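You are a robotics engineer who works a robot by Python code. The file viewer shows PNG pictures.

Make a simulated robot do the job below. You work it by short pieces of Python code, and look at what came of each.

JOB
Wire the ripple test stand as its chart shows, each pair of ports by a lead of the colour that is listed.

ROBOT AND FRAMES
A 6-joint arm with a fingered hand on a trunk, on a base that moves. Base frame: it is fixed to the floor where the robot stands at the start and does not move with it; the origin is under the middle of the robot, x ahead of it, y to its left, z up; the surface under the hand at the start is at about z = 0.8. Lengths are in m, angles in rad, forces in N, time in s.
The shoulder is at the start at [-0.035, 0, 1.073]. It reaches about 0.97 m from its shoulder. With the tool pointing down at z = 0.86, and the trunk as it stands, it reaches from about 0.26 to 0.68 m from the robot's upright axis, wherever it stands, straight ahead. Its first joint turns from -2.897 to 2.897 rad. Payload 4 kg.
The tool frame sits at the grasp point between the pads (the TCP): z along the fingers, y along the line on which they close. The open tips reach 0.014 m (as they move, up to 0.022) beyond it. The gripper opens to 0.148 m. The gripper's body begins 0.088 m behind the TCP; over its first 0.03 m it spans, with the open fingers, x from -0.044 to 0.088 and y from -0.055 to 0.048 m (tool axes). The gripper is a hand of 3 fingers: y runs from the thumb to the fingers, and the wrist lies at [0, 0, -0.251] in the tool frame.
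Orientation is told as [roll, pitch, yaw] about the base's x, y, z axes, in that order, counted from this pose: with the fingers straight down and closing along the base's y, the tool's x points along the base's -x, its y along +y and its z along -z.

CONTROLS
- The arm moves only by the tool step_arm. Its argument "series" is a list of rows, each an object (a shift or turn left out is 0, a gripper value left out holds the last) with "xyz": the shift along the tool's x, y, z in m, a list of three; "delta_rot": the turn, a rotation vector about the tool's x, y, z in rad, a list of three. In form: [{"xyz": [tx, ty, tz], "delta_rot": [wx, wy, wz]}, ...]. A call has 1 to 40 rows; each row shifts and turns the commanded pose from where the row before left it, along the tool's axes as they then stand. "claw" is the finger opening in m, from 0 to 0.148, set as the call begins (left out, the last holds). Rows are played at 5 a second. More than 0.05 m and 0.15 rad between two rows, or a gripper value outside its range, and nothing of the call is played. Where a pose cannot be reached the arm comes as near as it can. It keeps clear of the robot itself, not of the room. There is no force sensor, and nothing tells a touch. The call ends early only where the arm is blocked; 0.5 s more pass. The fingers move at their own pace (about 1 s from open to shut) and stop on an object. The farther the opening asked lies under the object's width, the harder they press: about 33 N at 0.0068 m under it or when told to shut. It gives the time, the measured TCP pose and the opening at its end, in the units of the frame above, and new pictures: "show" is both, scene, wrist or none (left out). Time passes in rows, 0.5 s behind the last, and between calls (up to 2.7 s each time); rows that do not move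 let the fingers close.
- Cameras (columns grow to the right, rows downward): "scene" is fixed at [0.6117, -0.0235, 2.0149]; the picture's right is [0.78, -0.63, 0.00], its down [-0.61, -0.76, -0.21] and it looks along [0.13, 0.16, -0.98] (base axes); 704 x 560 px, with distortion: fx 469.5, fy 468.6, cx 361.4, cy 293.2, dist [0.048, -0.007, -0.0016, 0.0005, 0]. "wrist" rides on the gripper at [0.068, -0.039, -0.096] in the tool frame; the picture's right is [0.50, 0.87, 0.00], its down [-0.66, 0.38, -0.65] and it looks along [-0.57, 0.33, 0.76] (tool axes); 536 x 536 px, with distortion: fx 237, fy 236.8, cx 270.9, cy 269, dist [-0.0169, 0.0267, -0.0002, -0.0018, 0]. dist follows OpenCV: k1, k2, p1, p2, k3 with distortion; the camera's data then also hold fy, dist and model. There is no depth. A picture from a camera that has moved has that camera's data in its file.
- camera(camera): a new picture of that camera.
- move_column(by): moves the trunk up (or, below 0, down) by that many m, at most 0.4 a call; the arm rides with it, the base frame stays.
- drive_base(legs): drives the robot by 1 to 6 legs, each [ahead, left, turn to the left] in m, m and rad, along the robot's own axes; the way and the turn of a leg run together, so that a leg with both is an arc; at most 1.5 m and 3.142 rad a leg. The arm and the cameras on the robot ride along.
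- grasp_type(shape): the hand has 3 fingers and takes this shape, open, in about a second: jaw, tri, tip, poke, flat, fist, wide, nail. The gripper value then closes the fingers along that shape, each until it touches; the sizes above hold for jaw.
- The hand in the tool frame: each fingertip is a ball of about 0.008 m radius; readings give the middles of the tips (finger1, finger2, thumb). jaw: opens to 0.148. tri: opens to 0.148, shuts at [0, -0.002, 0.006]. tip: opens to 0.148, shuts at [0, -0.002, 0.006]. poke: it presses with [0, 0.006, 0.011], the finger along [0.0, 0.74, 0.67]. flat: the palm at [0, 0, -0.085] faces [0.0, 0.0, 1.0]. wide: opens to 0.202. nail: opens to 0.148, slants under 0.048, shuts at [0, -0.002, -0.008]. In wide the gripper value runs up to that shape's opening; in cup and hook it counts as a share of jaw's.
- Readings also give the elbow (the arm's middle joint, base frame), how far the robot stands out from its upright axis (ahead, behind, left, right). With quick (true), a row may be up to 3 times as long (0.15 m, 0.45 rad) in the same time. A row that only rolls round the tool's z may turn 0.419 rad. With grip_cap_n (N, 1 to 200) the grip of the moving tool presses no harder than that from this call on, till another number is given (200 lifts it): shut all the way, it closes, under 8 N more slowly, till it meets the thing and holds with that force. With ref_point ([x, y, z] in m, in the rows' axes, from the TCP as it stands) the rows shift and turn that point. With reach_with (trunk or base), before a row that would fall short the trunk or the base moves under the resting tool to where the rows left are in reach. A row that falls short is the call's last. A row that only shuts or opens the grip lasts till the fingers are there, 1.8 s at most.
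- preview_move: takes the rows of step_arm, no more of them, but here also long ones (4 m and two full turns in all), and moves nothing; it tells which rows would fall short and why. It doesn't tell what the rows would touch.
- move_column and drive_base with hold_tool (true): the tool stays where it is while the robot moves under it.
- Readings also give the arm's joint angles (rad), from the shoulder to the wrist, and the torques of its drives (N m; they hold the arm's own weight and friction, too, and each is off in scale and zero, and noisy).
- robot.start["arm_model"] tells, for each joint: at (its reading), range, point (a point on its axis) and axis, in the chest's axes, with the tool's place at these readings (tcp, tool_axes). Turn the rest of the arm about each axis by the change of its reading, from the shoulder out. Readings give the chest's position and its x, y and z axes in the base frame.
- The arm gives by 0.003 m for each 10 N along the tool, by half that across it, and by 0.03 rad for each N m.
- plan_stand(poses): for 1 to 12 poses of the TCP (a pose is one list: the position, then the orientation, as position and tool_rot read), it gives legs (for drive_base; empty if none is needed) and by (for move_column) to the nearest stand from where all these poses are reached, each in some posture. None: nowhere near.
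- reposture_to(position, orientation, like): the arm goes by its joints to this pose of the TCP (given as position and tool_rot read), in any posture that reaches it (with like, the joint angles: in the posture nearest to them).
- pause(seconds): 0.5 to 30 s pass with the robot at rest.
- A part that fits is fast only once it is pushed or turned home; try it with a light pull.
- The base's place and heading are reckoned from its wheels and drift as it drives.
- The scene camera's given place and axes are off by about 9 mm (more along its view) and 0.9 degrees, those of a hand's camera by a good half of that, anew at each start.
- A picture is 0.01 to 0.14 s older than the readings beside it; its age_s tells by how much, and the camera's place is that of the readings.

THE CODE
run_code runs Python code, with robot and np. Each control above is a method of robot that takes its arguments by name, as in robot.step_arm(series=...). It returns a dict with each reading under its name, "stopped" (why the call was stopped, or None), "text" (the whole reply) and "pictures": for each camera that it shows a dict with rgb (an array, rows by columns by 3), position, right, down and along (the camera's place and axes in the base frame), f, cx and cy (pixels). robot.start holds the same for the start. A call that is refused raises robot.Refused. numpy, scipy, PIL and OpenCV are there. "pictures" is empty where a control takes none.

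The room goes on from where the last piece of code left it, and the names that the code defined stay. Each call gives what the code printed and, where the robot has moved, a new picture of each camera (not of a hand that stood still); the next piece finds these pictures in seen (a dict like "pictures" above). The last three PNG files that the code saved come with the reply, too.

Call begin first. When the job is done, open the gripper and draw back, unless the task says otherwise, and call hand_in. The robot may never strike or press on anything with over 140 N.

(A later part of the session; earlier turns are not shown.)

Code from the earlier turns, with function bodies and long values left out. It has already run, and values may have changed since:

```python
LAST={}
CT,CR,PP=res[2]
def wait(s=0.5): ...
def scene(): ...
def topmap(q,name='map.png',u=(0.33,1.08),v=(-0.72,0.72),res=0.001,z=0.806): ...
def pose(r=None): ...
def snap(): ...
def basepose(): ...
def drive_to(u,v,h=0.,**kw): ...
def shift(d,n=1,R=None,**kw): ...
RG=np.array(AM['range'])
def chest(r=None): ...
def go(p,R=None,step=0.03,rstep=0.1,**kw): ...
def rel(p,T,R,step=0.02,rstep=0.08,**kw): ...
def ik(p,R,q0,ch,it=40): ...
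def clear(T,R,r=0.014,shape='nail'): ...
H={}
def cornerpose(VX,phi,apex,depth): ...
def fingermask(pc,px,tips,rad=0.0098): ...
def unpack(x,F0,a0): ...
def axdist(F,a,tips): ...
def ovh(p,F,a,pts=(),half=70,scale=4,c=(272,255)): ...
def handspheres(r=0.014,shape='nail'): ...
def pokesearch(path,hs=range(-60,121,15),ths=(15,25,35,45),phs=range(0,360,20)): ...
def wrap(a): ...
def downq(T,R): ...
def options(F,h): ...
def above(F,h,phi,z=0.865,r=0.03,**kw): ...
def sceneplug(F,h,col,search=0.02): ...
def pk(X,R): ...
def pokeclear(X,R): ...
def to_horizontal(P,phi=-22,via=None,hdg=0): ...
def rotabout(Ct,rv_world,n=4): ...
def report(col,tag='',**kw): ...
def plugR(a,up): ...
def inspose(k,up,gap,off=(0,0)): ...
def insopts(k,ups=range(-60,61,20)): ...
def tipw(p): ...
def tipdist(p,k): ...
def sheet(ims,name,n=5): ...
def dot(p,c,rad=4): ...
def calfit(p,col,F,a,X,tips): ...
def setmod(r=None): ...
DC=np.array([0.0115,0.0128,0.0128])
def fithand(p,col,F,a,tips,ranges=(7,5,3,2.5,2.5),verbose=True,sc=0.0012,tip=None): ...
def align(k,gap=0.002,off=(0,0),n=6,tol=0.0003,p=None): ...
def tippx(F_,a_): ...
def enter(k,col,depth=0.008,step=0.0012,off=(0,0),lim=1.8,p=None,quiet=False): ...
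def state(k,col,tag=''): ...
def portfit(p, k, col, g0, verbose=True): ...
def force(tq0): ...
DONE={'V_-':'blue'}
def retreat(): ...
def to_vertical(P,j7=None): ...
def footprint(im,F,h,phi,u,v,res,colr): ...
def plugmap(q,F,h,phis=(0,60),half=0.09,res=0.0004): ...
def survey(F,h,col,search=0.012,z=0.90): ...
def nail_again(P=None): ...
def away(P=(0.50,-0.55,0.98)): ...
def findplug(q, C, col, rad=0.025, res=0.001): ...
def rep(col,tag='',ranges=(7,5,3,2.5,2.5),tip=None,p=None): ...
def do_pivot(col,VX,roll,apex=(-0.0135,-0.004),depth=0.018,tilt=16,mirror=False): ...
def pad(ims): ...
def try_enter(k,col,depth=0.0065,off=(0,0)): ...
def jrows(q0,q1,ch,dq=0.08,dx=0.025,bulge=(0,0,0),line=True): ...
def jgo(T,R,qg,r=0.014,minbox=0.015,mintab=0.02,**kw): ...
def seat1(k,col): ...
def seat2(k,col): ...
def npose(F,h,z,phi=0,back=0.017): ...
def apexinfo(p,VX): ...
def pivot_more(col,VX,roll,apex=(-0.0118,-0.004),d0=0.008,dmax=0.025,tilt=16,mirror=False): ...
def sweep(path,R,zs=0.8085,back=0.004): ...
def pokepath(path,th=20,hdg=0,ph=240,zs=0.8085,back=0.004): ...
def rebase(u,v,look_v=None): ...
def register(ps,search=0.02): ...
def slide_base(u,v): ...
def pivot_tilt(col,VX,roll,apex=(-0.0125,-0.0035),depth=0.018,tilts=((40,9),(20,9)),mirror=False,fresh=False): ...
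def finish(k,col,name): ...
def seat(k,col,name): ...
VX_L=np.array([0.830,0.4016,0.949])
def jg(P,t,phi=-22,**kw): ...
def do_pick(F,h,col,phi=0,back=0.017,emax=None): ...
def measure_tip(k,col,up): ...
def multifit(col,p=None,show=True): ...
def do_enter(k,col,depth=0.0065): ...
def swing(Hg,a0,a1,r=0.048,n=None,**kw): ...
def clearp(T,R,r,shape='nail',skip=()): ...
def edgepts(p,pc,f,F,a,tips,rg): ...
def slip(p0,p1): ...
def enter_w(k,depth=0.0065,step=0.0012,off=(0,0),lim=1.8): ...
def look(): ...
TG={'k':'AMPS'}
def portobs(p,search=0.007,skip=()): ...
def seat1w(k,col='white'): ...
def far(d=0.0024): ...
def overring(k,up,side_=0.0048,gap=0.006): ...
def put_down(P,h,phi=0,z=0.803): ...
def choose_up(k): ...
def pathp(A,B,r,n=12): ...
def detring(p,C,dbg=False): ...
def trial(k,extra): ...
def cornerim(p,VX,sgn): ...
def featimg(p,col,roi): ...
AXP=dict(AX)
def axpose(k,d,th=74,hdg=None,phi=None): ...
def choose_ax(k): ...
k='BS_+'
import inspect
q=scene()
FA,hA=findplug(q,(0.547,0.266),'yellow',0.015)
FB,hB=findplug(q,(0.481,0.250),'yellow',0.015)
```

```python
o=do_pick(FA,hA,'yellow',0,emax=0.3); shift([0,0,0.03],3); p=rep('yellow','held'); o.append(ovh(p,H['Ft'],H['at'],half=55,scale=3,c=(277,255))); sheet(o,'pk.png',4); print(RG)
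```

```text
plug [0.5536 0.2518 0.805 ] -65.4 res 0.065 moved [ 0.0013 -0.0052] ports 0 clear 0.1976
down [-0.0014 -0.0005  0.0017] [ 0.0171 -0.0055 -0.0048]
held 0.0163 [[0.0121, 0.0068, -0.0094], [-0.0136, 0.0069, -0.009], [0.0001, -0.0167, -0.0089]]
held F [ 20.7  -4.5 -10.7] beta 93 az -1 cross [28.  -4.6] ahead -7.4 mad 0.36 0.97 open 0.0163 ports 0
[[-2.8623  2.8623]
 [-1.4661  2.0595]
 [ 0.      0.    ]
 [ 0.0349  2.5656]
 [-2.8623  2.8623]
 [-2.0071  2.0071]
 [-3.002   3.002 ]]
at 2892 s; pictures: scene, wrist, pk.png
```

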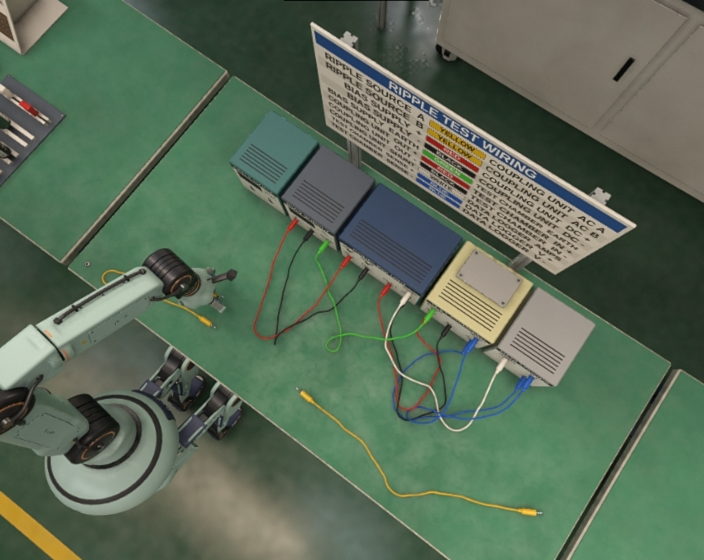

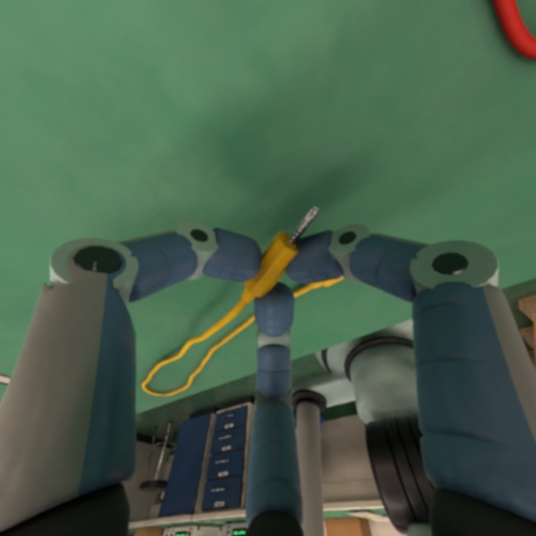

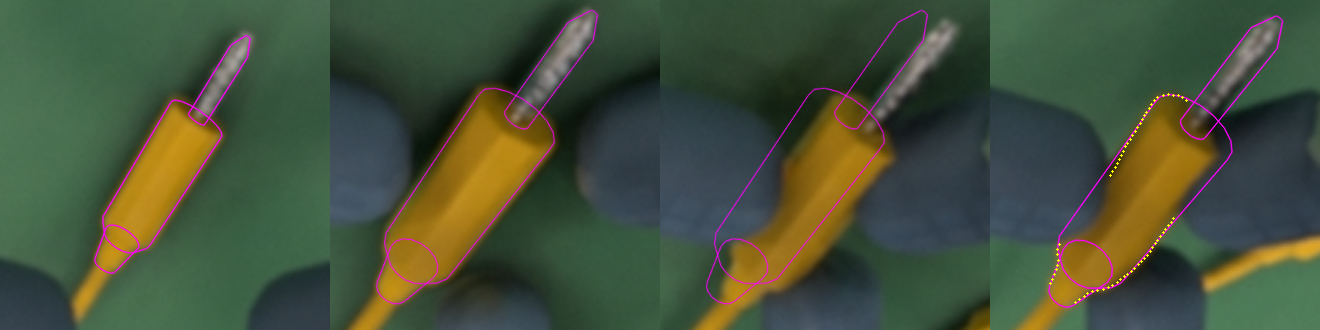

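```python
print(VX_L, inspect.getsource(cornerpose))
go([0.62,0.32,0.90],pose()[1],0.02)
to_horizontal([0.72,0.40,0.99],phi=68,via=[0.64,0.35,0.95])
p=rep('yellow','hor'); print(LAST['joint angles']); sheet([ovh(p,H['Ft'],H['at'],half=66,scale=3,c=(275,258))],'pk.png',4)
```

```text
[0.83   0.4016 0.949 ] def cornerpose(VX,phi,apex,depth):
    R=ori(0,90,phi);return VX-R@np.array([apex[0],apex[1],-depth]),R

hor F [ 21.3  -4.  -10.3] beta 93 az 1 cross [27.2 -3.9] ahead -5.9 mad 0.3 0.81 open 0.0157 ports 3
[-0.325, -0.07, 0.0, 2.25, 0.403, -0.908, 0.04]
at 2906 s; pictures: scene, wrist, pk.png
```

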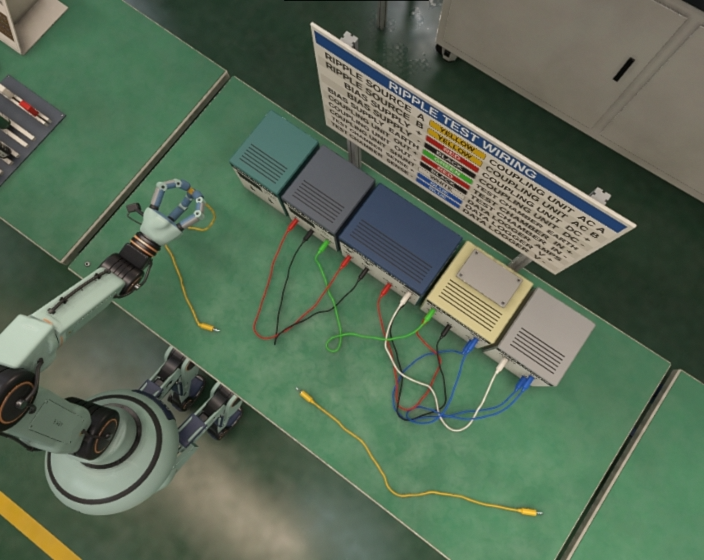

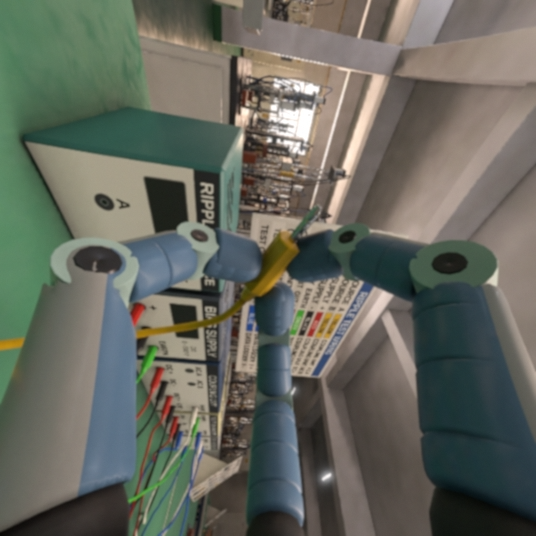

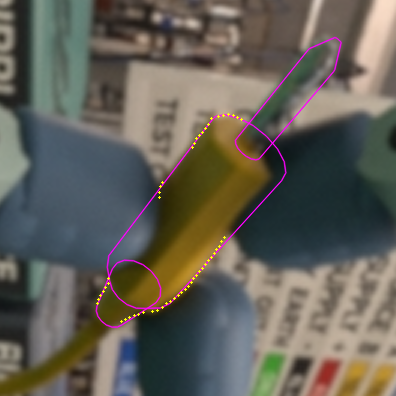

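```python
ims=do_pivot('yellow',VX_L,68,apex=(-0.0128,-0.004)); sheet(ims,'piv.png',4); print(clear(*inspose('RS_B',20,0.0),0.013)[0])
```

```text
apex [-12.7  -5.6 -17.8]
piv1 F [18.8 -4.1 -0.2] beta 52 az -8 cross [ 8.3 -2.7] ahead 13.4 mad 0.34 0.96 open 0.015 ports 0
piv2 F [18.5 -5.5 -0.1] beta 47 az -13 cross [ 9.6 -3.5] ahead 12.4 mad 0.24 0.82 open 0.0146 ports 0
free F [18.4 -5.8  0.6] beta 45 az -15 cross [ 9.5 -3.5] ahead 12.9 mad 0.24 0.84 open 0.0127 ports 0
0.0137
at 2918 s; pictures: scene, wrist, piv.png
```

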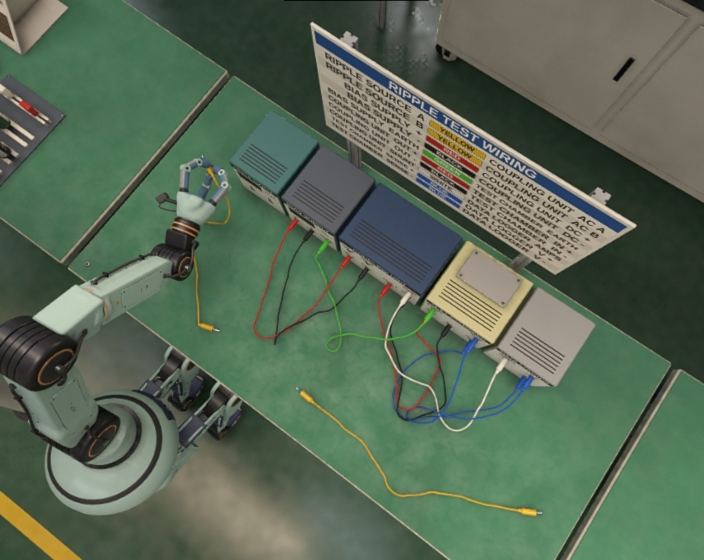

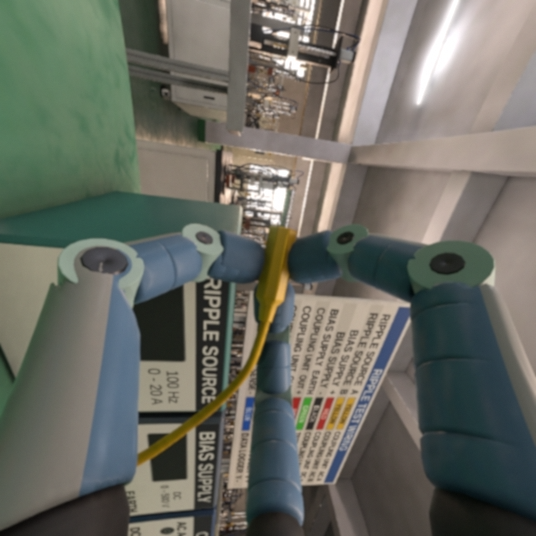

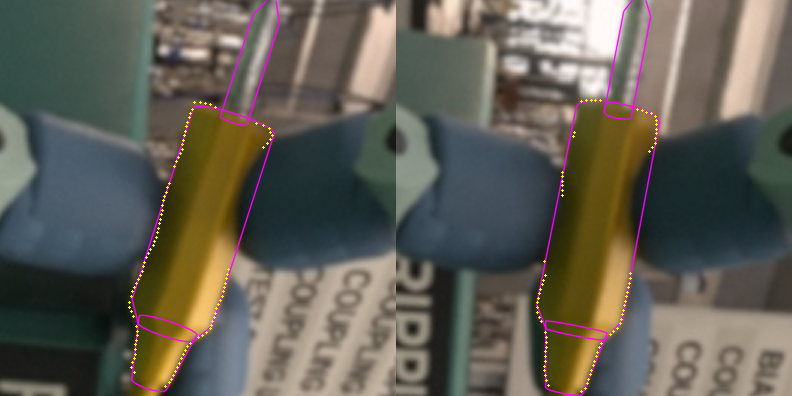

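```python
go([0.74,0.39,0.98],pose()[1],0.02)
p=multifit('yellow'); k='RS_B'; choose_up(k); print(H['ups']); choose_ax(k); print(clear(*inspose(k,20,0.0),0.013))
```

```text
0.6 [18.4 -5.8  0.6] 44 -15 0.24 0.83 [ 9.4 16.4 13.1]
0.6 [18.4 -5.8  0.6] 44 -15 0.24 0.83 [ 9.4 16.4 13.1]
0.6 [18.4 -5.8  0.6] 44 -15 0.24 0.83 [ 9.4 16.4 13.1]
0.6 [18.4 -5.8  0.6] 44 -15 0.24 0.83 [ 9.4 16.4 13.1]
0.6 [18.4 -5.8  0.6] 44 -15 0.24 0.83 [ 9.4 16.4 13.1]
0.6 [18.4 -5.8  0.6] 44 -15 0.24 0.83 [ 9.4 16.4 13.1]
multi F [18.5 -5.8  0.5] beta 45 az -15 cross [ 9.9 -3.6] ahead 12.7 mad 0.23 0.83 open 0.0125 ports 2
up 10 [ 1.63 -0.56 -0.15] tab 0.0169 plugs 0.0482 | ax (0.0285, 'BS_+', 10)
[(-5, 49), (0, 52), (5, 51), (10, 48), (15, 46), (20, 43), (25, 42), (30, 40), (35, 39), (40, 38), (45, 38), (50, 38), (55, 38), (60, 39), (65, 39)]
ax (0, 30, 0.028, 0.0133) default (0.028, 0.0133)
(np.float64(0.0139), 2, np.float64(0.0137), 14)
at 2919 s; pictures: scene, wrist
```

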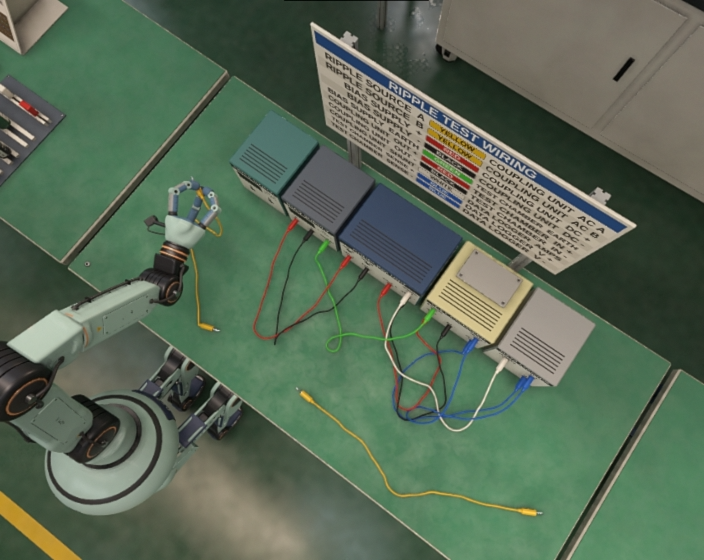

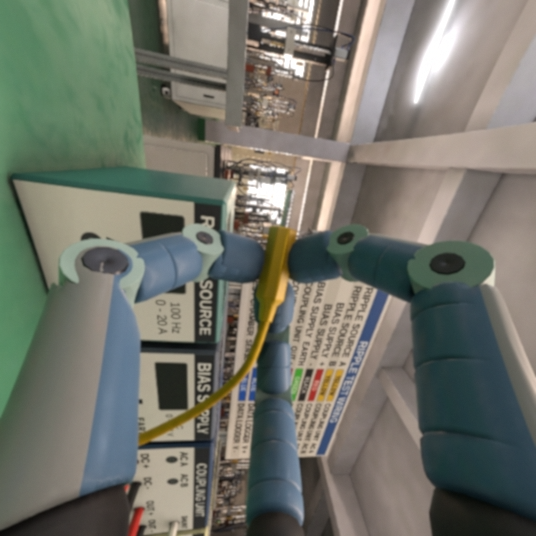

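```python
F0,a0=H['Ft'].copy(),H['at'].copy();r=(F0-CT)/np.linalg.norm(F0-CT)
for ds in range(0,9): print(ds,(axdist(F0+r*ds*1e-3,a0,LAST['fingertips'])*1e3).round(1))
print(DC)
```

```text
0 [ 9.4 16.5 13.2]
1 [ 9.3 15.5 13. ]
2 [ 9.3 14.5 12.9]
3 [ 9.4 13.6 12.9]
4 [ 9.6 12.6 13. ]
5 [ 9.9 11.6 13.1]
6 [10.2 10.7 13.4]
7 [10.7  9.7 13.6]
8 [11.2  8.8 14. ]
[0.0115 0.0128 0.0128]
at 2919 s; pictures: none, as the robot has not moved
```

```python
def do_near(k,col):
    up,q=choose_up(k);H['up']=up
    T,R=inspose(k,up,0.035);jgo(T+[0,0,0.025],R,q,mintab=0.008);p=rep(col,'near',ranges=(7,5,3,2.5,2.5))
    rel(p,*inspose(k,up,0.015),0.01);ims=[measure_tip(k,col,up)]
    p=look();ang=np.degrees(np.arccos((p['R']@H['at'])[0]))
    if ang>5:
        print('re-aim',ang);T,R=inspose(k,up,0.007);assert clear(T,R,0.013)[2]>0.005;rel(p,T,R,0.004)
    F0,a0=H['Ft'],H['at'];r=(F0-CT)/np.linalg.norm(F0-CT)
    print([(ds,round(float(np.abs(axdist(F0+r*ds*1e-3,a0,LAST['fingertips'])-DC).mean()*1e3),1)) for ds in range(-1,7)])
    p=look();return ims+[ovh(p,H['Ft'],H['at'],half=50,scale=3,c=(280,245))]
jg((0.73,0.33,0.93),80,35); TG['k']=k; ims=do_near(k,'yellow'); sheet(ims,'ina.png',6)
```

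```text
up 10 [ 1.63 -0.56 -0.15] tab 0.0169 plugs 0.0482 | ax (0.0285, 'BS_+', 10)
near F [17.6 -5.4  1.7] beta 45 az -18 cross [ 8.  -2.2] ahead 14.4 mad 0.19 1.0 open 0.0112 ports 1
glint-model [-0.3  0.6] strength 21.7 True
tip F [17.7 -6.   1.4] beta 44 az -20 cross [ 8.6 -2.7] ahead 13.8 mad 0.18 1.0 open 0.0113 ports 2
[(-1, 1.8), (0, 1.5), (1, 1.2), (2, 0.9), (3, 1.2), (4, 1.5), (5, 1.8), (6, 2.0)]
at 2927 s; pictures: scene, wrist, ina.png
```

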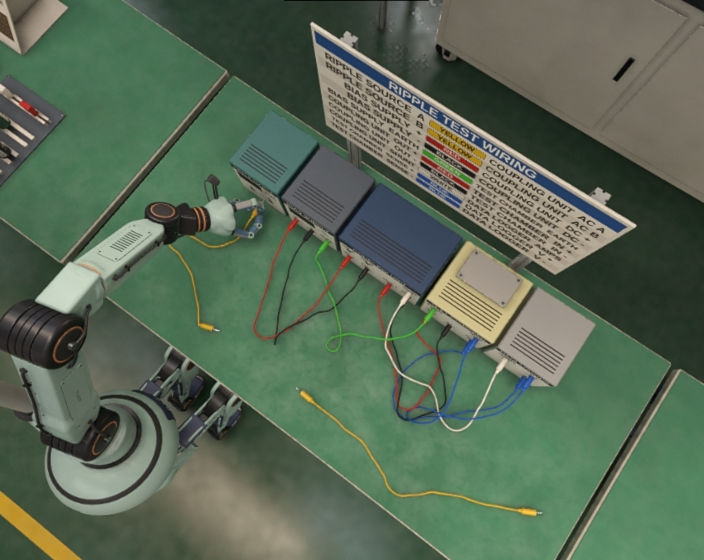

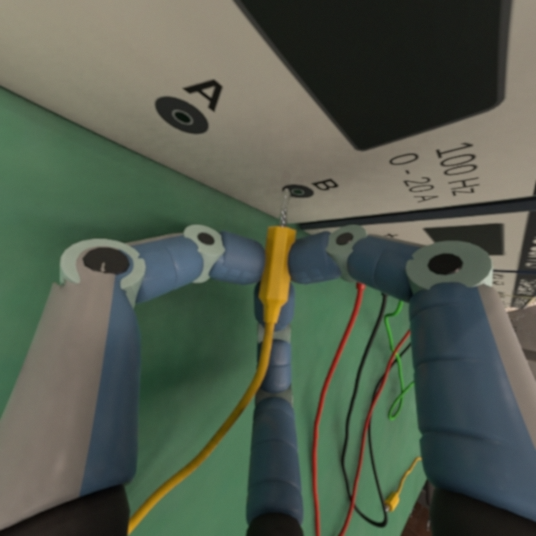

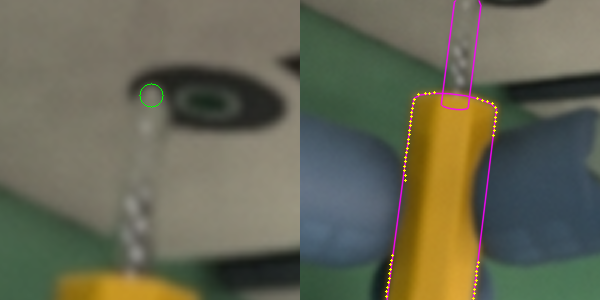

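```python
far(0.002); ims=try_enter(k,'yellow'); sheet(ims,'ina.png',6); print(H['depth'])
```

```text
aligned 1 [-1.5 -0.1  0.3] ang [ 0.8 -1.5] ports ['RS_A', 'RS_B']
resisted at [ 2.9  0.2 -0.4] steps 5
0.0029009608256348463
at 2931 s; pictures: scene, wrist, ina.png
```

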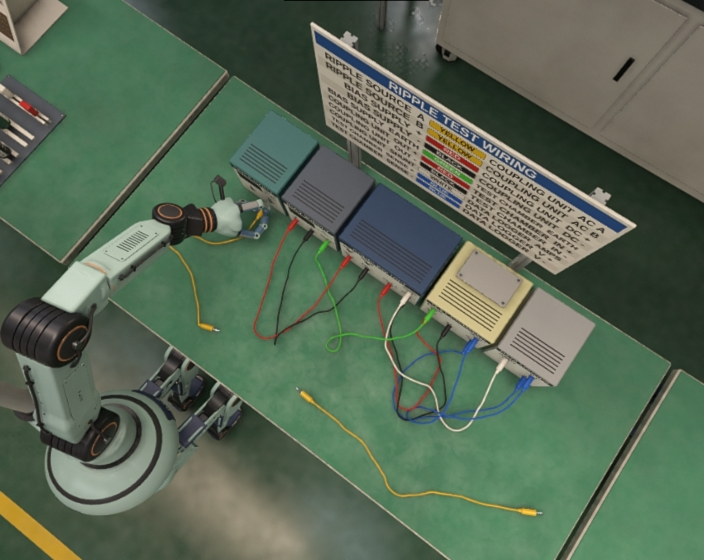

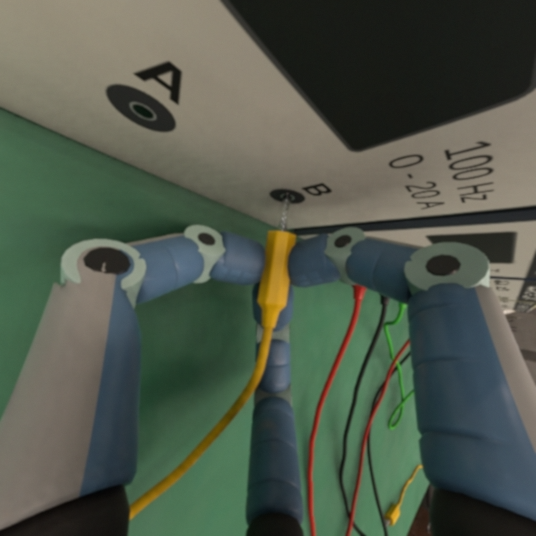

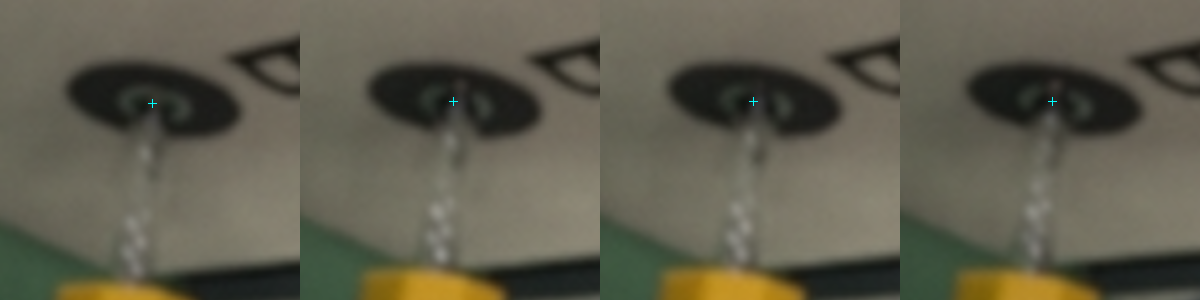

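```python
shift([-0.007,0,0],2); ims=[measure_tip(k,'yellow',H['up'])]
far(-0.0004)
ims+=try_enter(k,'yellow'); sheet(ims,'ina.png',6); print(H['depth'])
```

```text
glint-model [-0.3  2. ] strength 20.3 True
tip F [16.5 -6.   1.4] beta 41 az -21 cross [ 8.5 -2.9] ahead 13.2 mad 0.19 1.0 open 0.0104 ports 2
aligned 2 [-2.1 -0.3 -0.1] ang [-0.8 -4.6] ports ['RS_A', 'RS_B']
resisted at [6.4 0.3 0.4] steps 6
0.006409064866639724
at 2938 s; pictures: scene, wrist, ina.png
```

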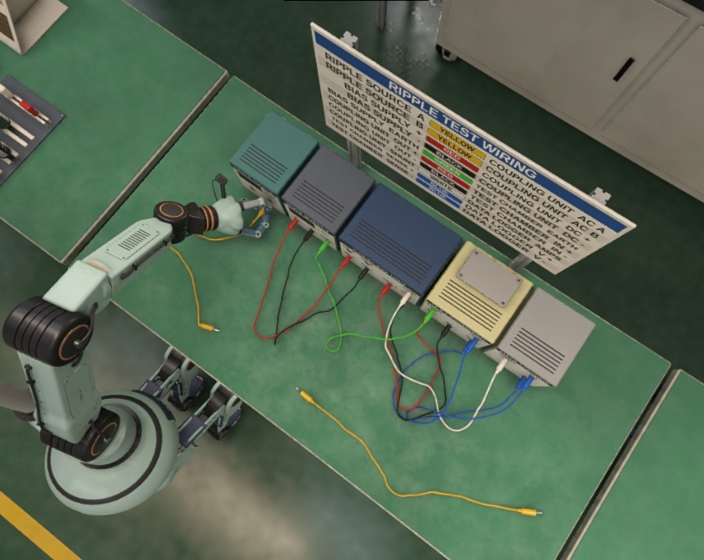

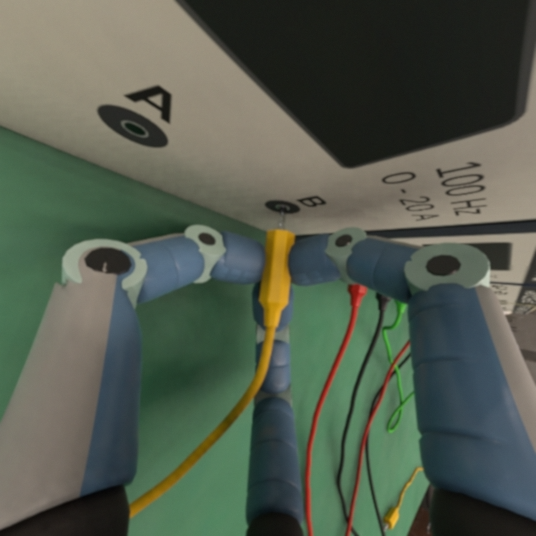

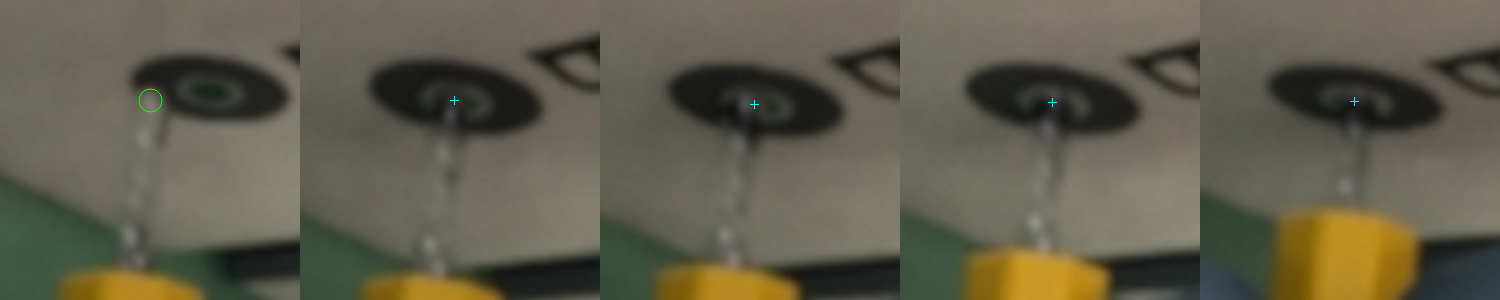

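```python
TG['k']=None; seat(k,'yellow','in'); AXP.update(hdg=0,phi=30)
```

```text
gap,clr [(11.9, 8.0), (11.1, 6.7), (9.5, 4.7), (7.0, 2.4)]
RS_B gap 6.8 lean [-0.5 -1.3] n 130 / 130 mad 0.32 ports 2
push (moved,F) [(-0.1, 9), (0.3, 12), (2.1, 15), (2.6, 16), (6.1, 13), (7.5, 15), (7.7, 18)] g0 6.8 clr 0.0071
pull 5.7 [-4.   0.6 -0.2]
at 2960 s; pictures: scene, wrist, inb.png
```

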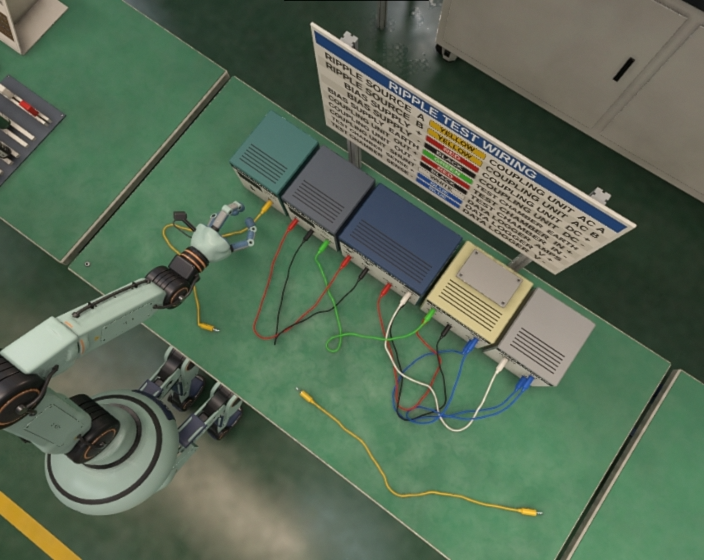

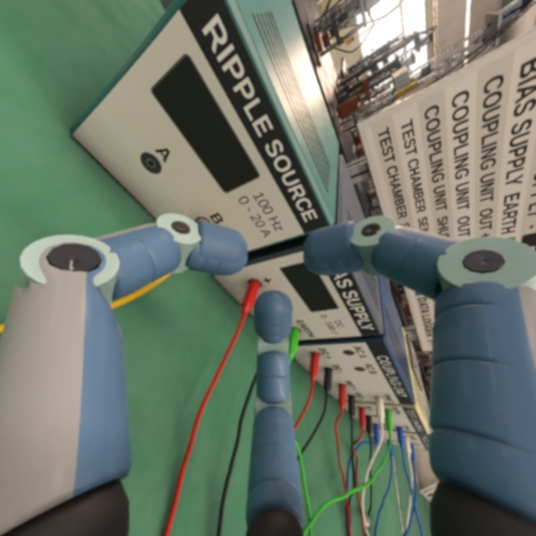

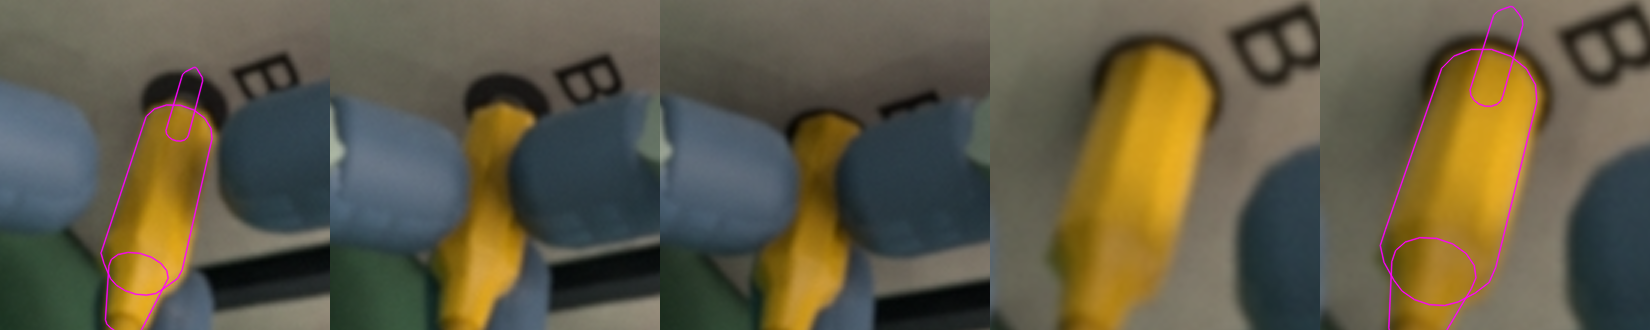

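```python
to_vertical([0.70,0.36,0.98])
q=scene(); topmap(q,'map.png',u=(0.36,0.86),v=(-0.1,0.65),res=0.001)
FB,hB=findplug(q,(0.478,0.248),'yellow',0.015); options(FB,hB)
sheet([plugmap(q,FB,hB,phis=(0,))],'pm.png',2)
```

```text
found [0.4769 0.2217 0.805 ] -76 0.18
0 clear 0.2811 42 J7 2.65 J4 2.08 err 0.0
60 clear 0.2513 42 J7 1.61 J4 2.06 err 0.0
180 clear 0.3029 44 J7 -0.48 J4 2.06 err 0.0
240 clear 0.2976 10 J7 -1.54 J4 2.08 err 0.0
at 2966 s; pictures: scene, wrist, map.png, pm.png
```

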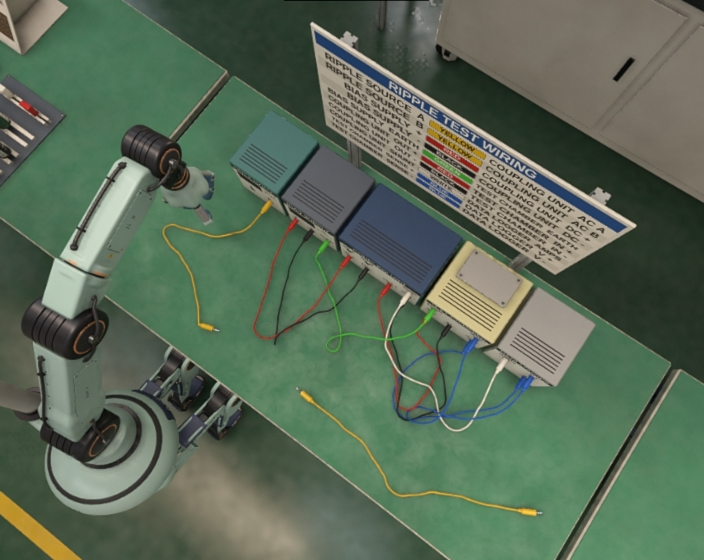

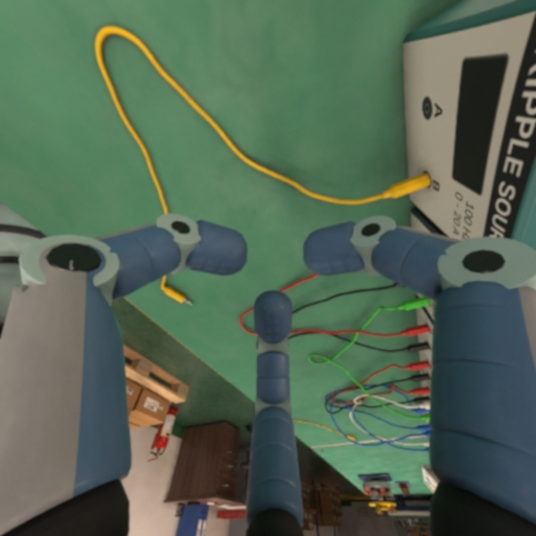

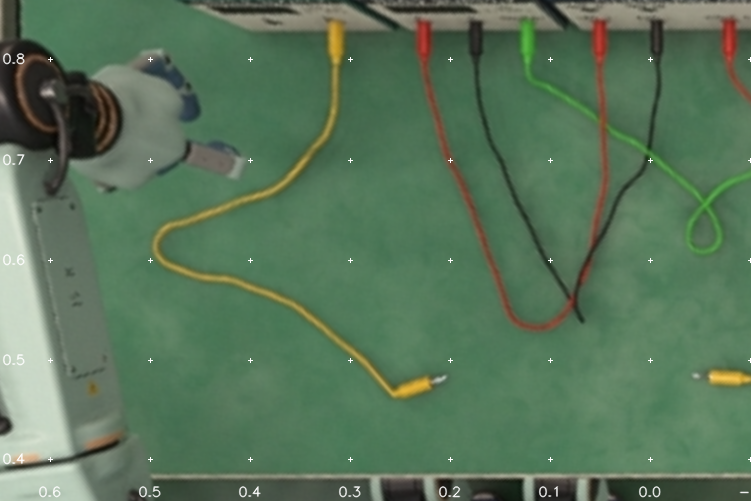

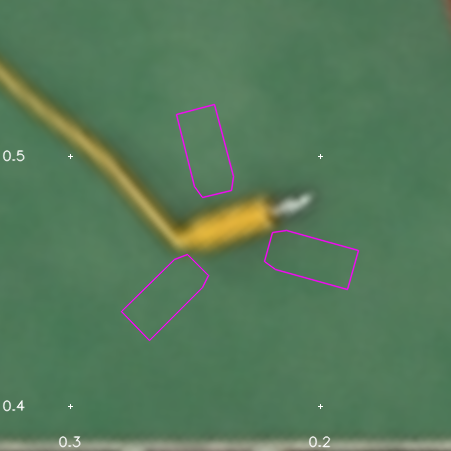

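```python
o=do_pick(FB,hB,'yellow',0,emax=0.3); shift([0,0,0.03],3); p=rep('yellow','held'); o.append(ovh(p,H['Ft'],H['at'],half=55,scale=3,c=(277,255))); sheet(o,'pk.png',4)
```

```text
plug [0.4767 0.2202 0.805 ] -72.6 res 0.162 moved [-0.0002 -0.0015] ports 0 clear 0.2791
down [-0.0011 -0.001   0.0003] [ 0.0163 -0.0054 -0.0063]
held 0.0162 [[0.0116, 0.0069, -0.0108], [-0.0128, 0.0073, -0.0086], [-0.0008, -0.0173, -0.0088]]
held F [19.8 -4.2 -9.8] beta 92 az 1 cross [24.2 -4.1] ahead -4.4 mad 0.44 0.93 open 0.0162 ports 0
at 2977 s; pictures: scene, wrist, pk.png
```

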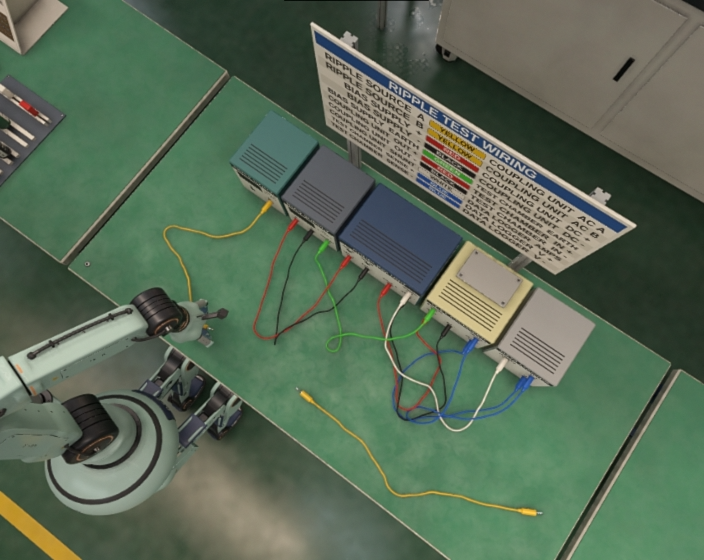

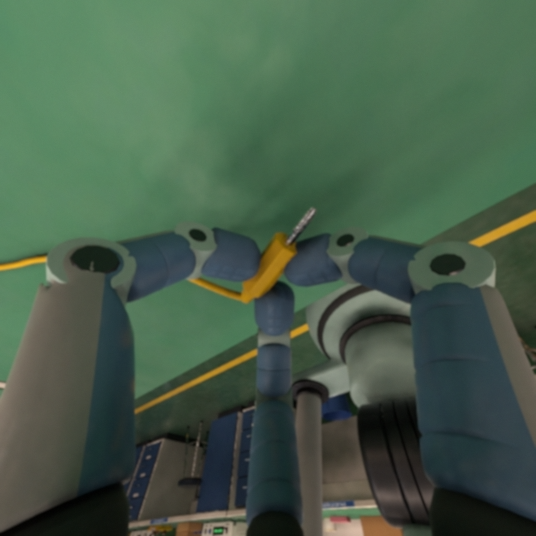

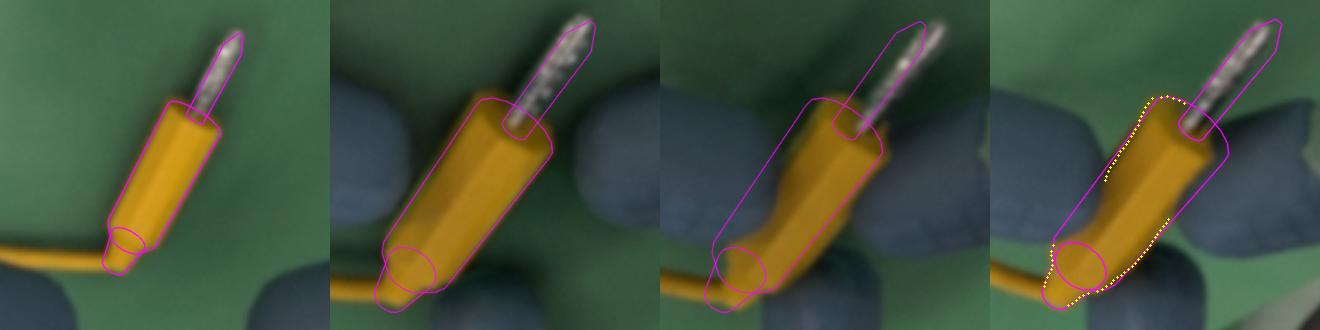

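```python
go([0.54,0.25,0.92],pose()[1],0.02)
to_horizontal([0.72,0.40,0.99],phi=68,via=[0.62,0.31,0.96])
p=rep('yellow','hor'); print(LAST['joint angles']); sheet([ovh(p,H['Ft'],H['at'],half=66,scale=3,c=(275,258))],'pk.png',4)
```

```text
hor F [19.9 -4.  -8.8] beta 91 az 1 cross [20.9 -4. ] ahead -1.0 mad 0.32 0.8 open 0.0167 ports 3
[-0.332, -0.065, 0.0, 2.246, 0.408, -0.915, 0.038]
at 2991 s; pictures: scene, wrist, pk.png
```

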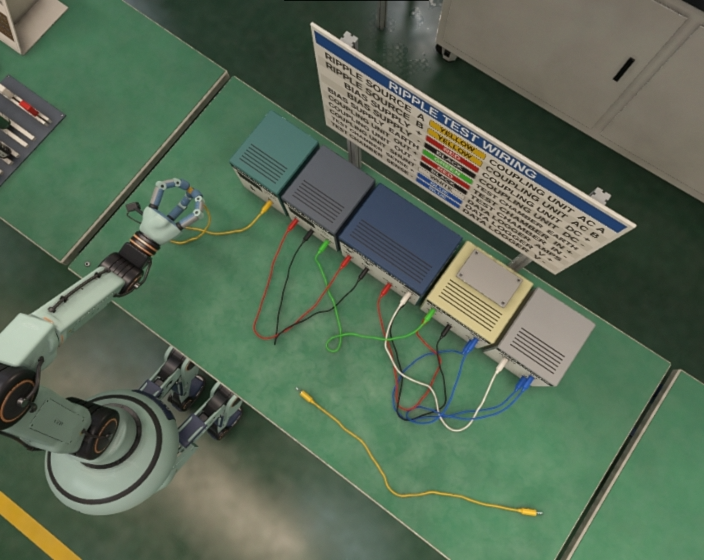

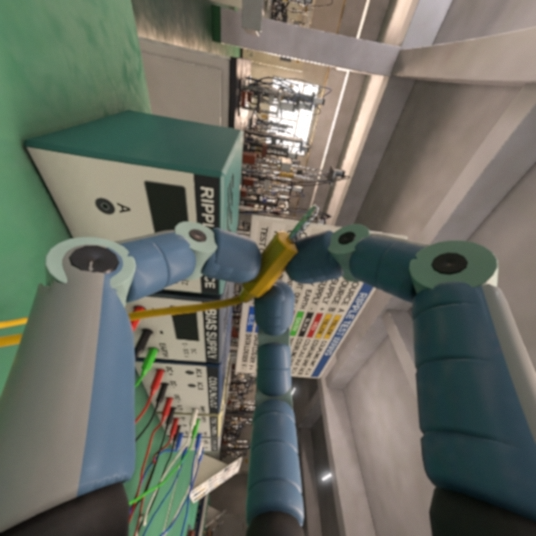

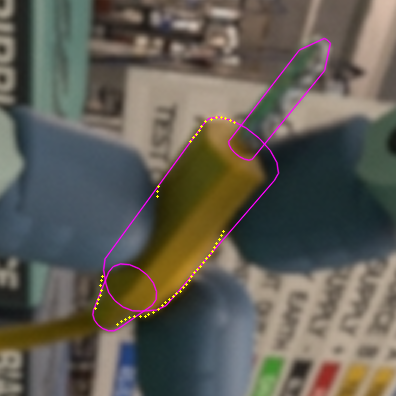

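```python
ims=do_pivot('yellow',VX_L,68,apex=(-0.0128,-0.004)); sheet(ims,'piv.png',4); print(clear(*inspose('AC_B',20,0.0),0.013)[0])
```

```text
apex [-11.9  -4.1 -17.7]
piv1 F [16.1 -4.6  0.7] beta 43 az -10 cross [ 7.7 -3.1] ahead 12.6 mad 0.29 0.98 open 0.0146 ports 0
piv2 F [15.4 -5.4  1. ] beta 38 az -14 cross [ 8.2 -3.7] ahead 12.1 mad 0.31 0.88 open 0.0133 ports 0
free F [15.1 -5.1  2.4] beta 41 az -14 cross [ 5.8 -2.8] ahead 14.5 mad 0.15 0.73 open 0.0133 ports 0
0.0134
at 3003 s; pictures: scene, wrist, piv.png
```

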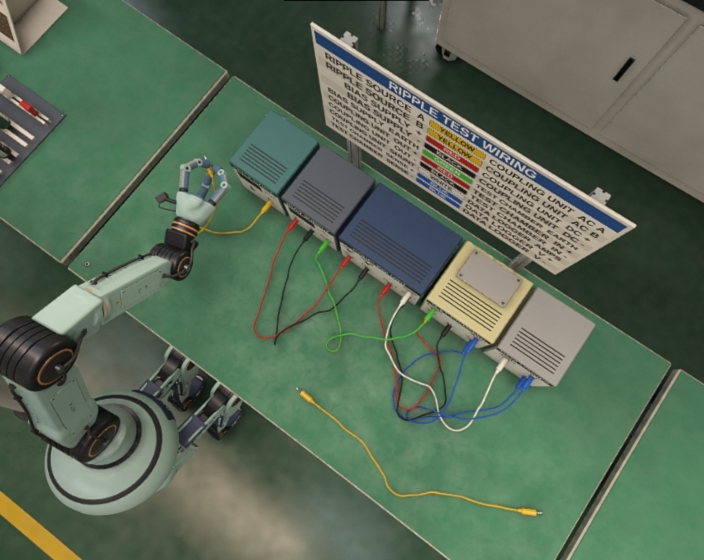

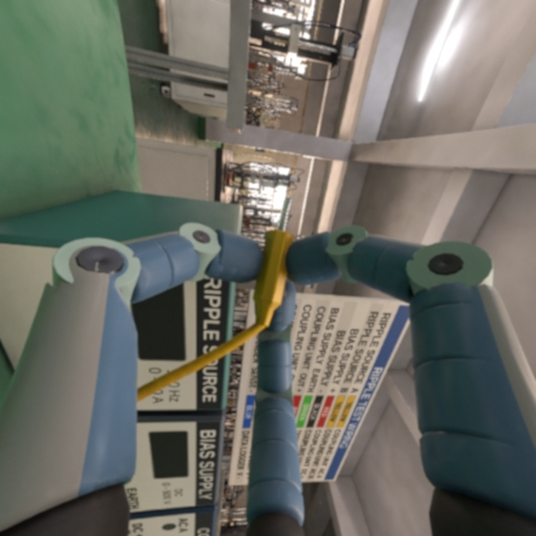

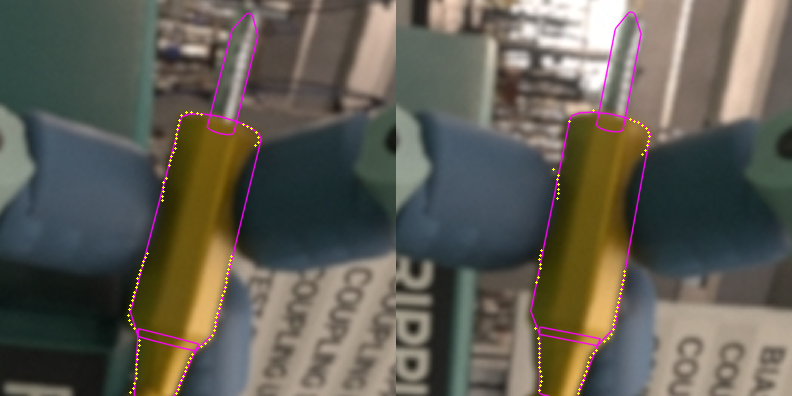

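```python
go([0.74,0.39,0.98],pose()[1],0.02)
p=rep('yellow','chk'); k='AC_B'
try:
    choose_up(k); print(H['ups'])
except Exception as e: print('err',e)
choose_ax(k)
T,R=axpose(k,0.03,76); print(ik(T,R,[0.6,0.3,0,1.8,-0.8,-0.8,1.5],chest()))
```

```text
chk F [15.7 -5.5  1.3] beta 43 az -14 cross [ 6.9 -3.3] ahead 13.4 mad 0.19 0.74 open 0.0133 ports 2
up 30 [ 0.79 -0.25  0.16] tab 0.0616 plugs 0.0105 | ax (0.0163, 'DC_+', 15)
[(20, 19), (25, 14), (30, 10), (35, 7), (40, 5), (45, 4), (50, 3), (55, 4), (60, 3), (65, 2)]
ax (0, 30, 0.0151, 0.0633) default (0.0151, 0.0633)
(array([ 0.6536,  0.4209,  0.    ,  1.6419, -1.0217, -0.8007,  1.8966]), np.float64(1.2423023690149113e-06))
at 3005 s; pictures: scene, wrist
```

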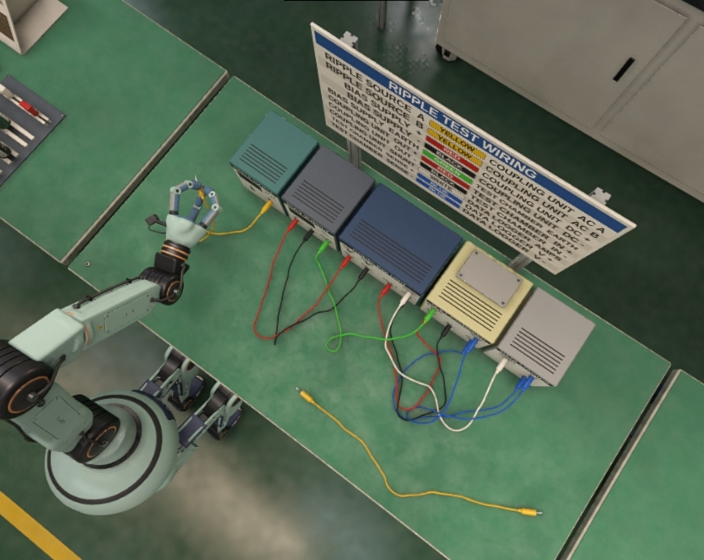

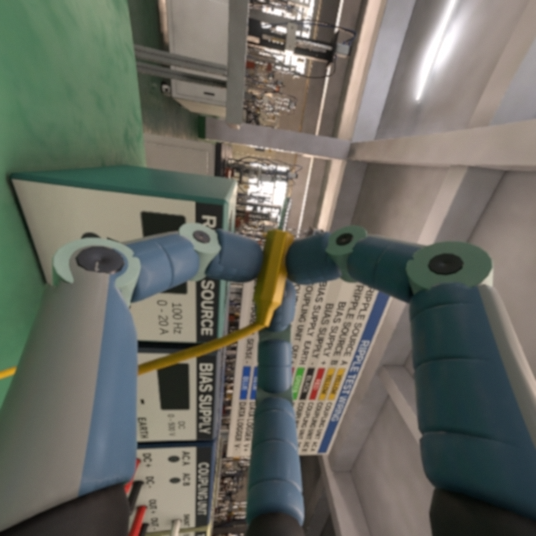

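```python
jg((0.72,0.39,0.98),84,40)
drive_to(0.138,0.15); wait()
ps=[snap()]; print(pose()[0], portobs(ps[0],0.014,skip=DONE).keys())
jg((0.72,0.10,0.965),80,40); wait(); ps.append(snap()); print(portobs(ps[-1],0.014,skip=DONE).keys())
sheet([x['rgb'] for x in ps],'v.png',2)
```

```text
drive None [ 0.138  0.15  -0.005]
[0.7192 0.2406 0.9799] dict_keys(['RS_A'])
dict_keys([])
at 3013 s; pictures: scene, wrist, v.png
```

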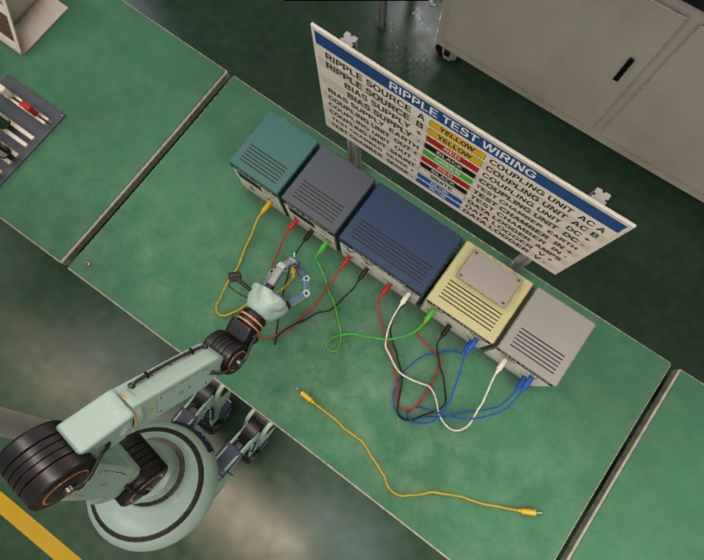

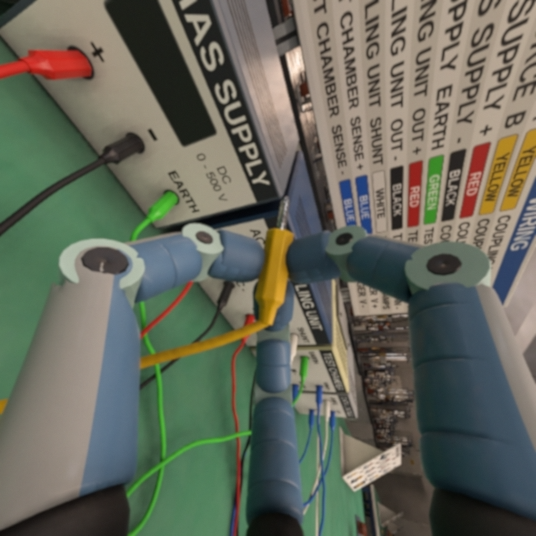

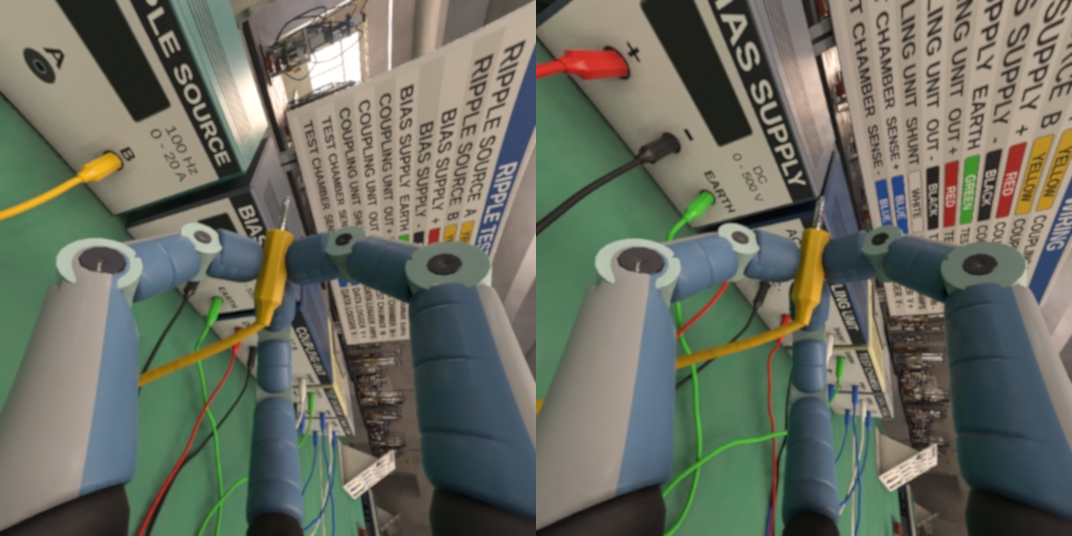

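```python
ps=ps[:1]
for P,t,ph in (((0.73,0.0,0.945),76,35),((0.755,-0.02,0.925),76,30)):
    jg(P,t,ph); wait(); ps.append(snap()); print(portobs(ps[-1],0.014,skip=DONE).keys())
register(ps,0.014); p=rep('yellow','chk'); print(p.get('e'))
choose_up(k); print(H['ups']); choose_ax(k)
```

```text
dict_keys(['AC_A', 'AC_B'])
dict_keys(['AC_A', 'AC_B'])
reg [1, 2, 2] [-0.0017 -0.      0.0021] cost 4.6
chk F [15.5 -5.2  1.9] beta 40 az -16 cross [ 7.  -2.8] ahead 13.7 mad 0.17 0.98 open 0.0102 ports 2
[-0.0001 -0.0001 -0.0009 -0.0001  0.0001  0.    ]
up 20 [ 1.23 -0.35 -0.04] tab 0.0659 plugs 0.0182 | ax (0.0163, 'DC_+', 15)
[(5, 21), (10, 24), (15, 22), (20, 18), (25, 14), (30, 10), (35, 7), (40, 4), (45, 3), (50, 3), (55, 4), (60, 3), (65, 1)]
ax (0, 30, 0.0151, 0.0633) default (0.0151, 0.0633)
at 3016 s; pictures: scene, wrist
```

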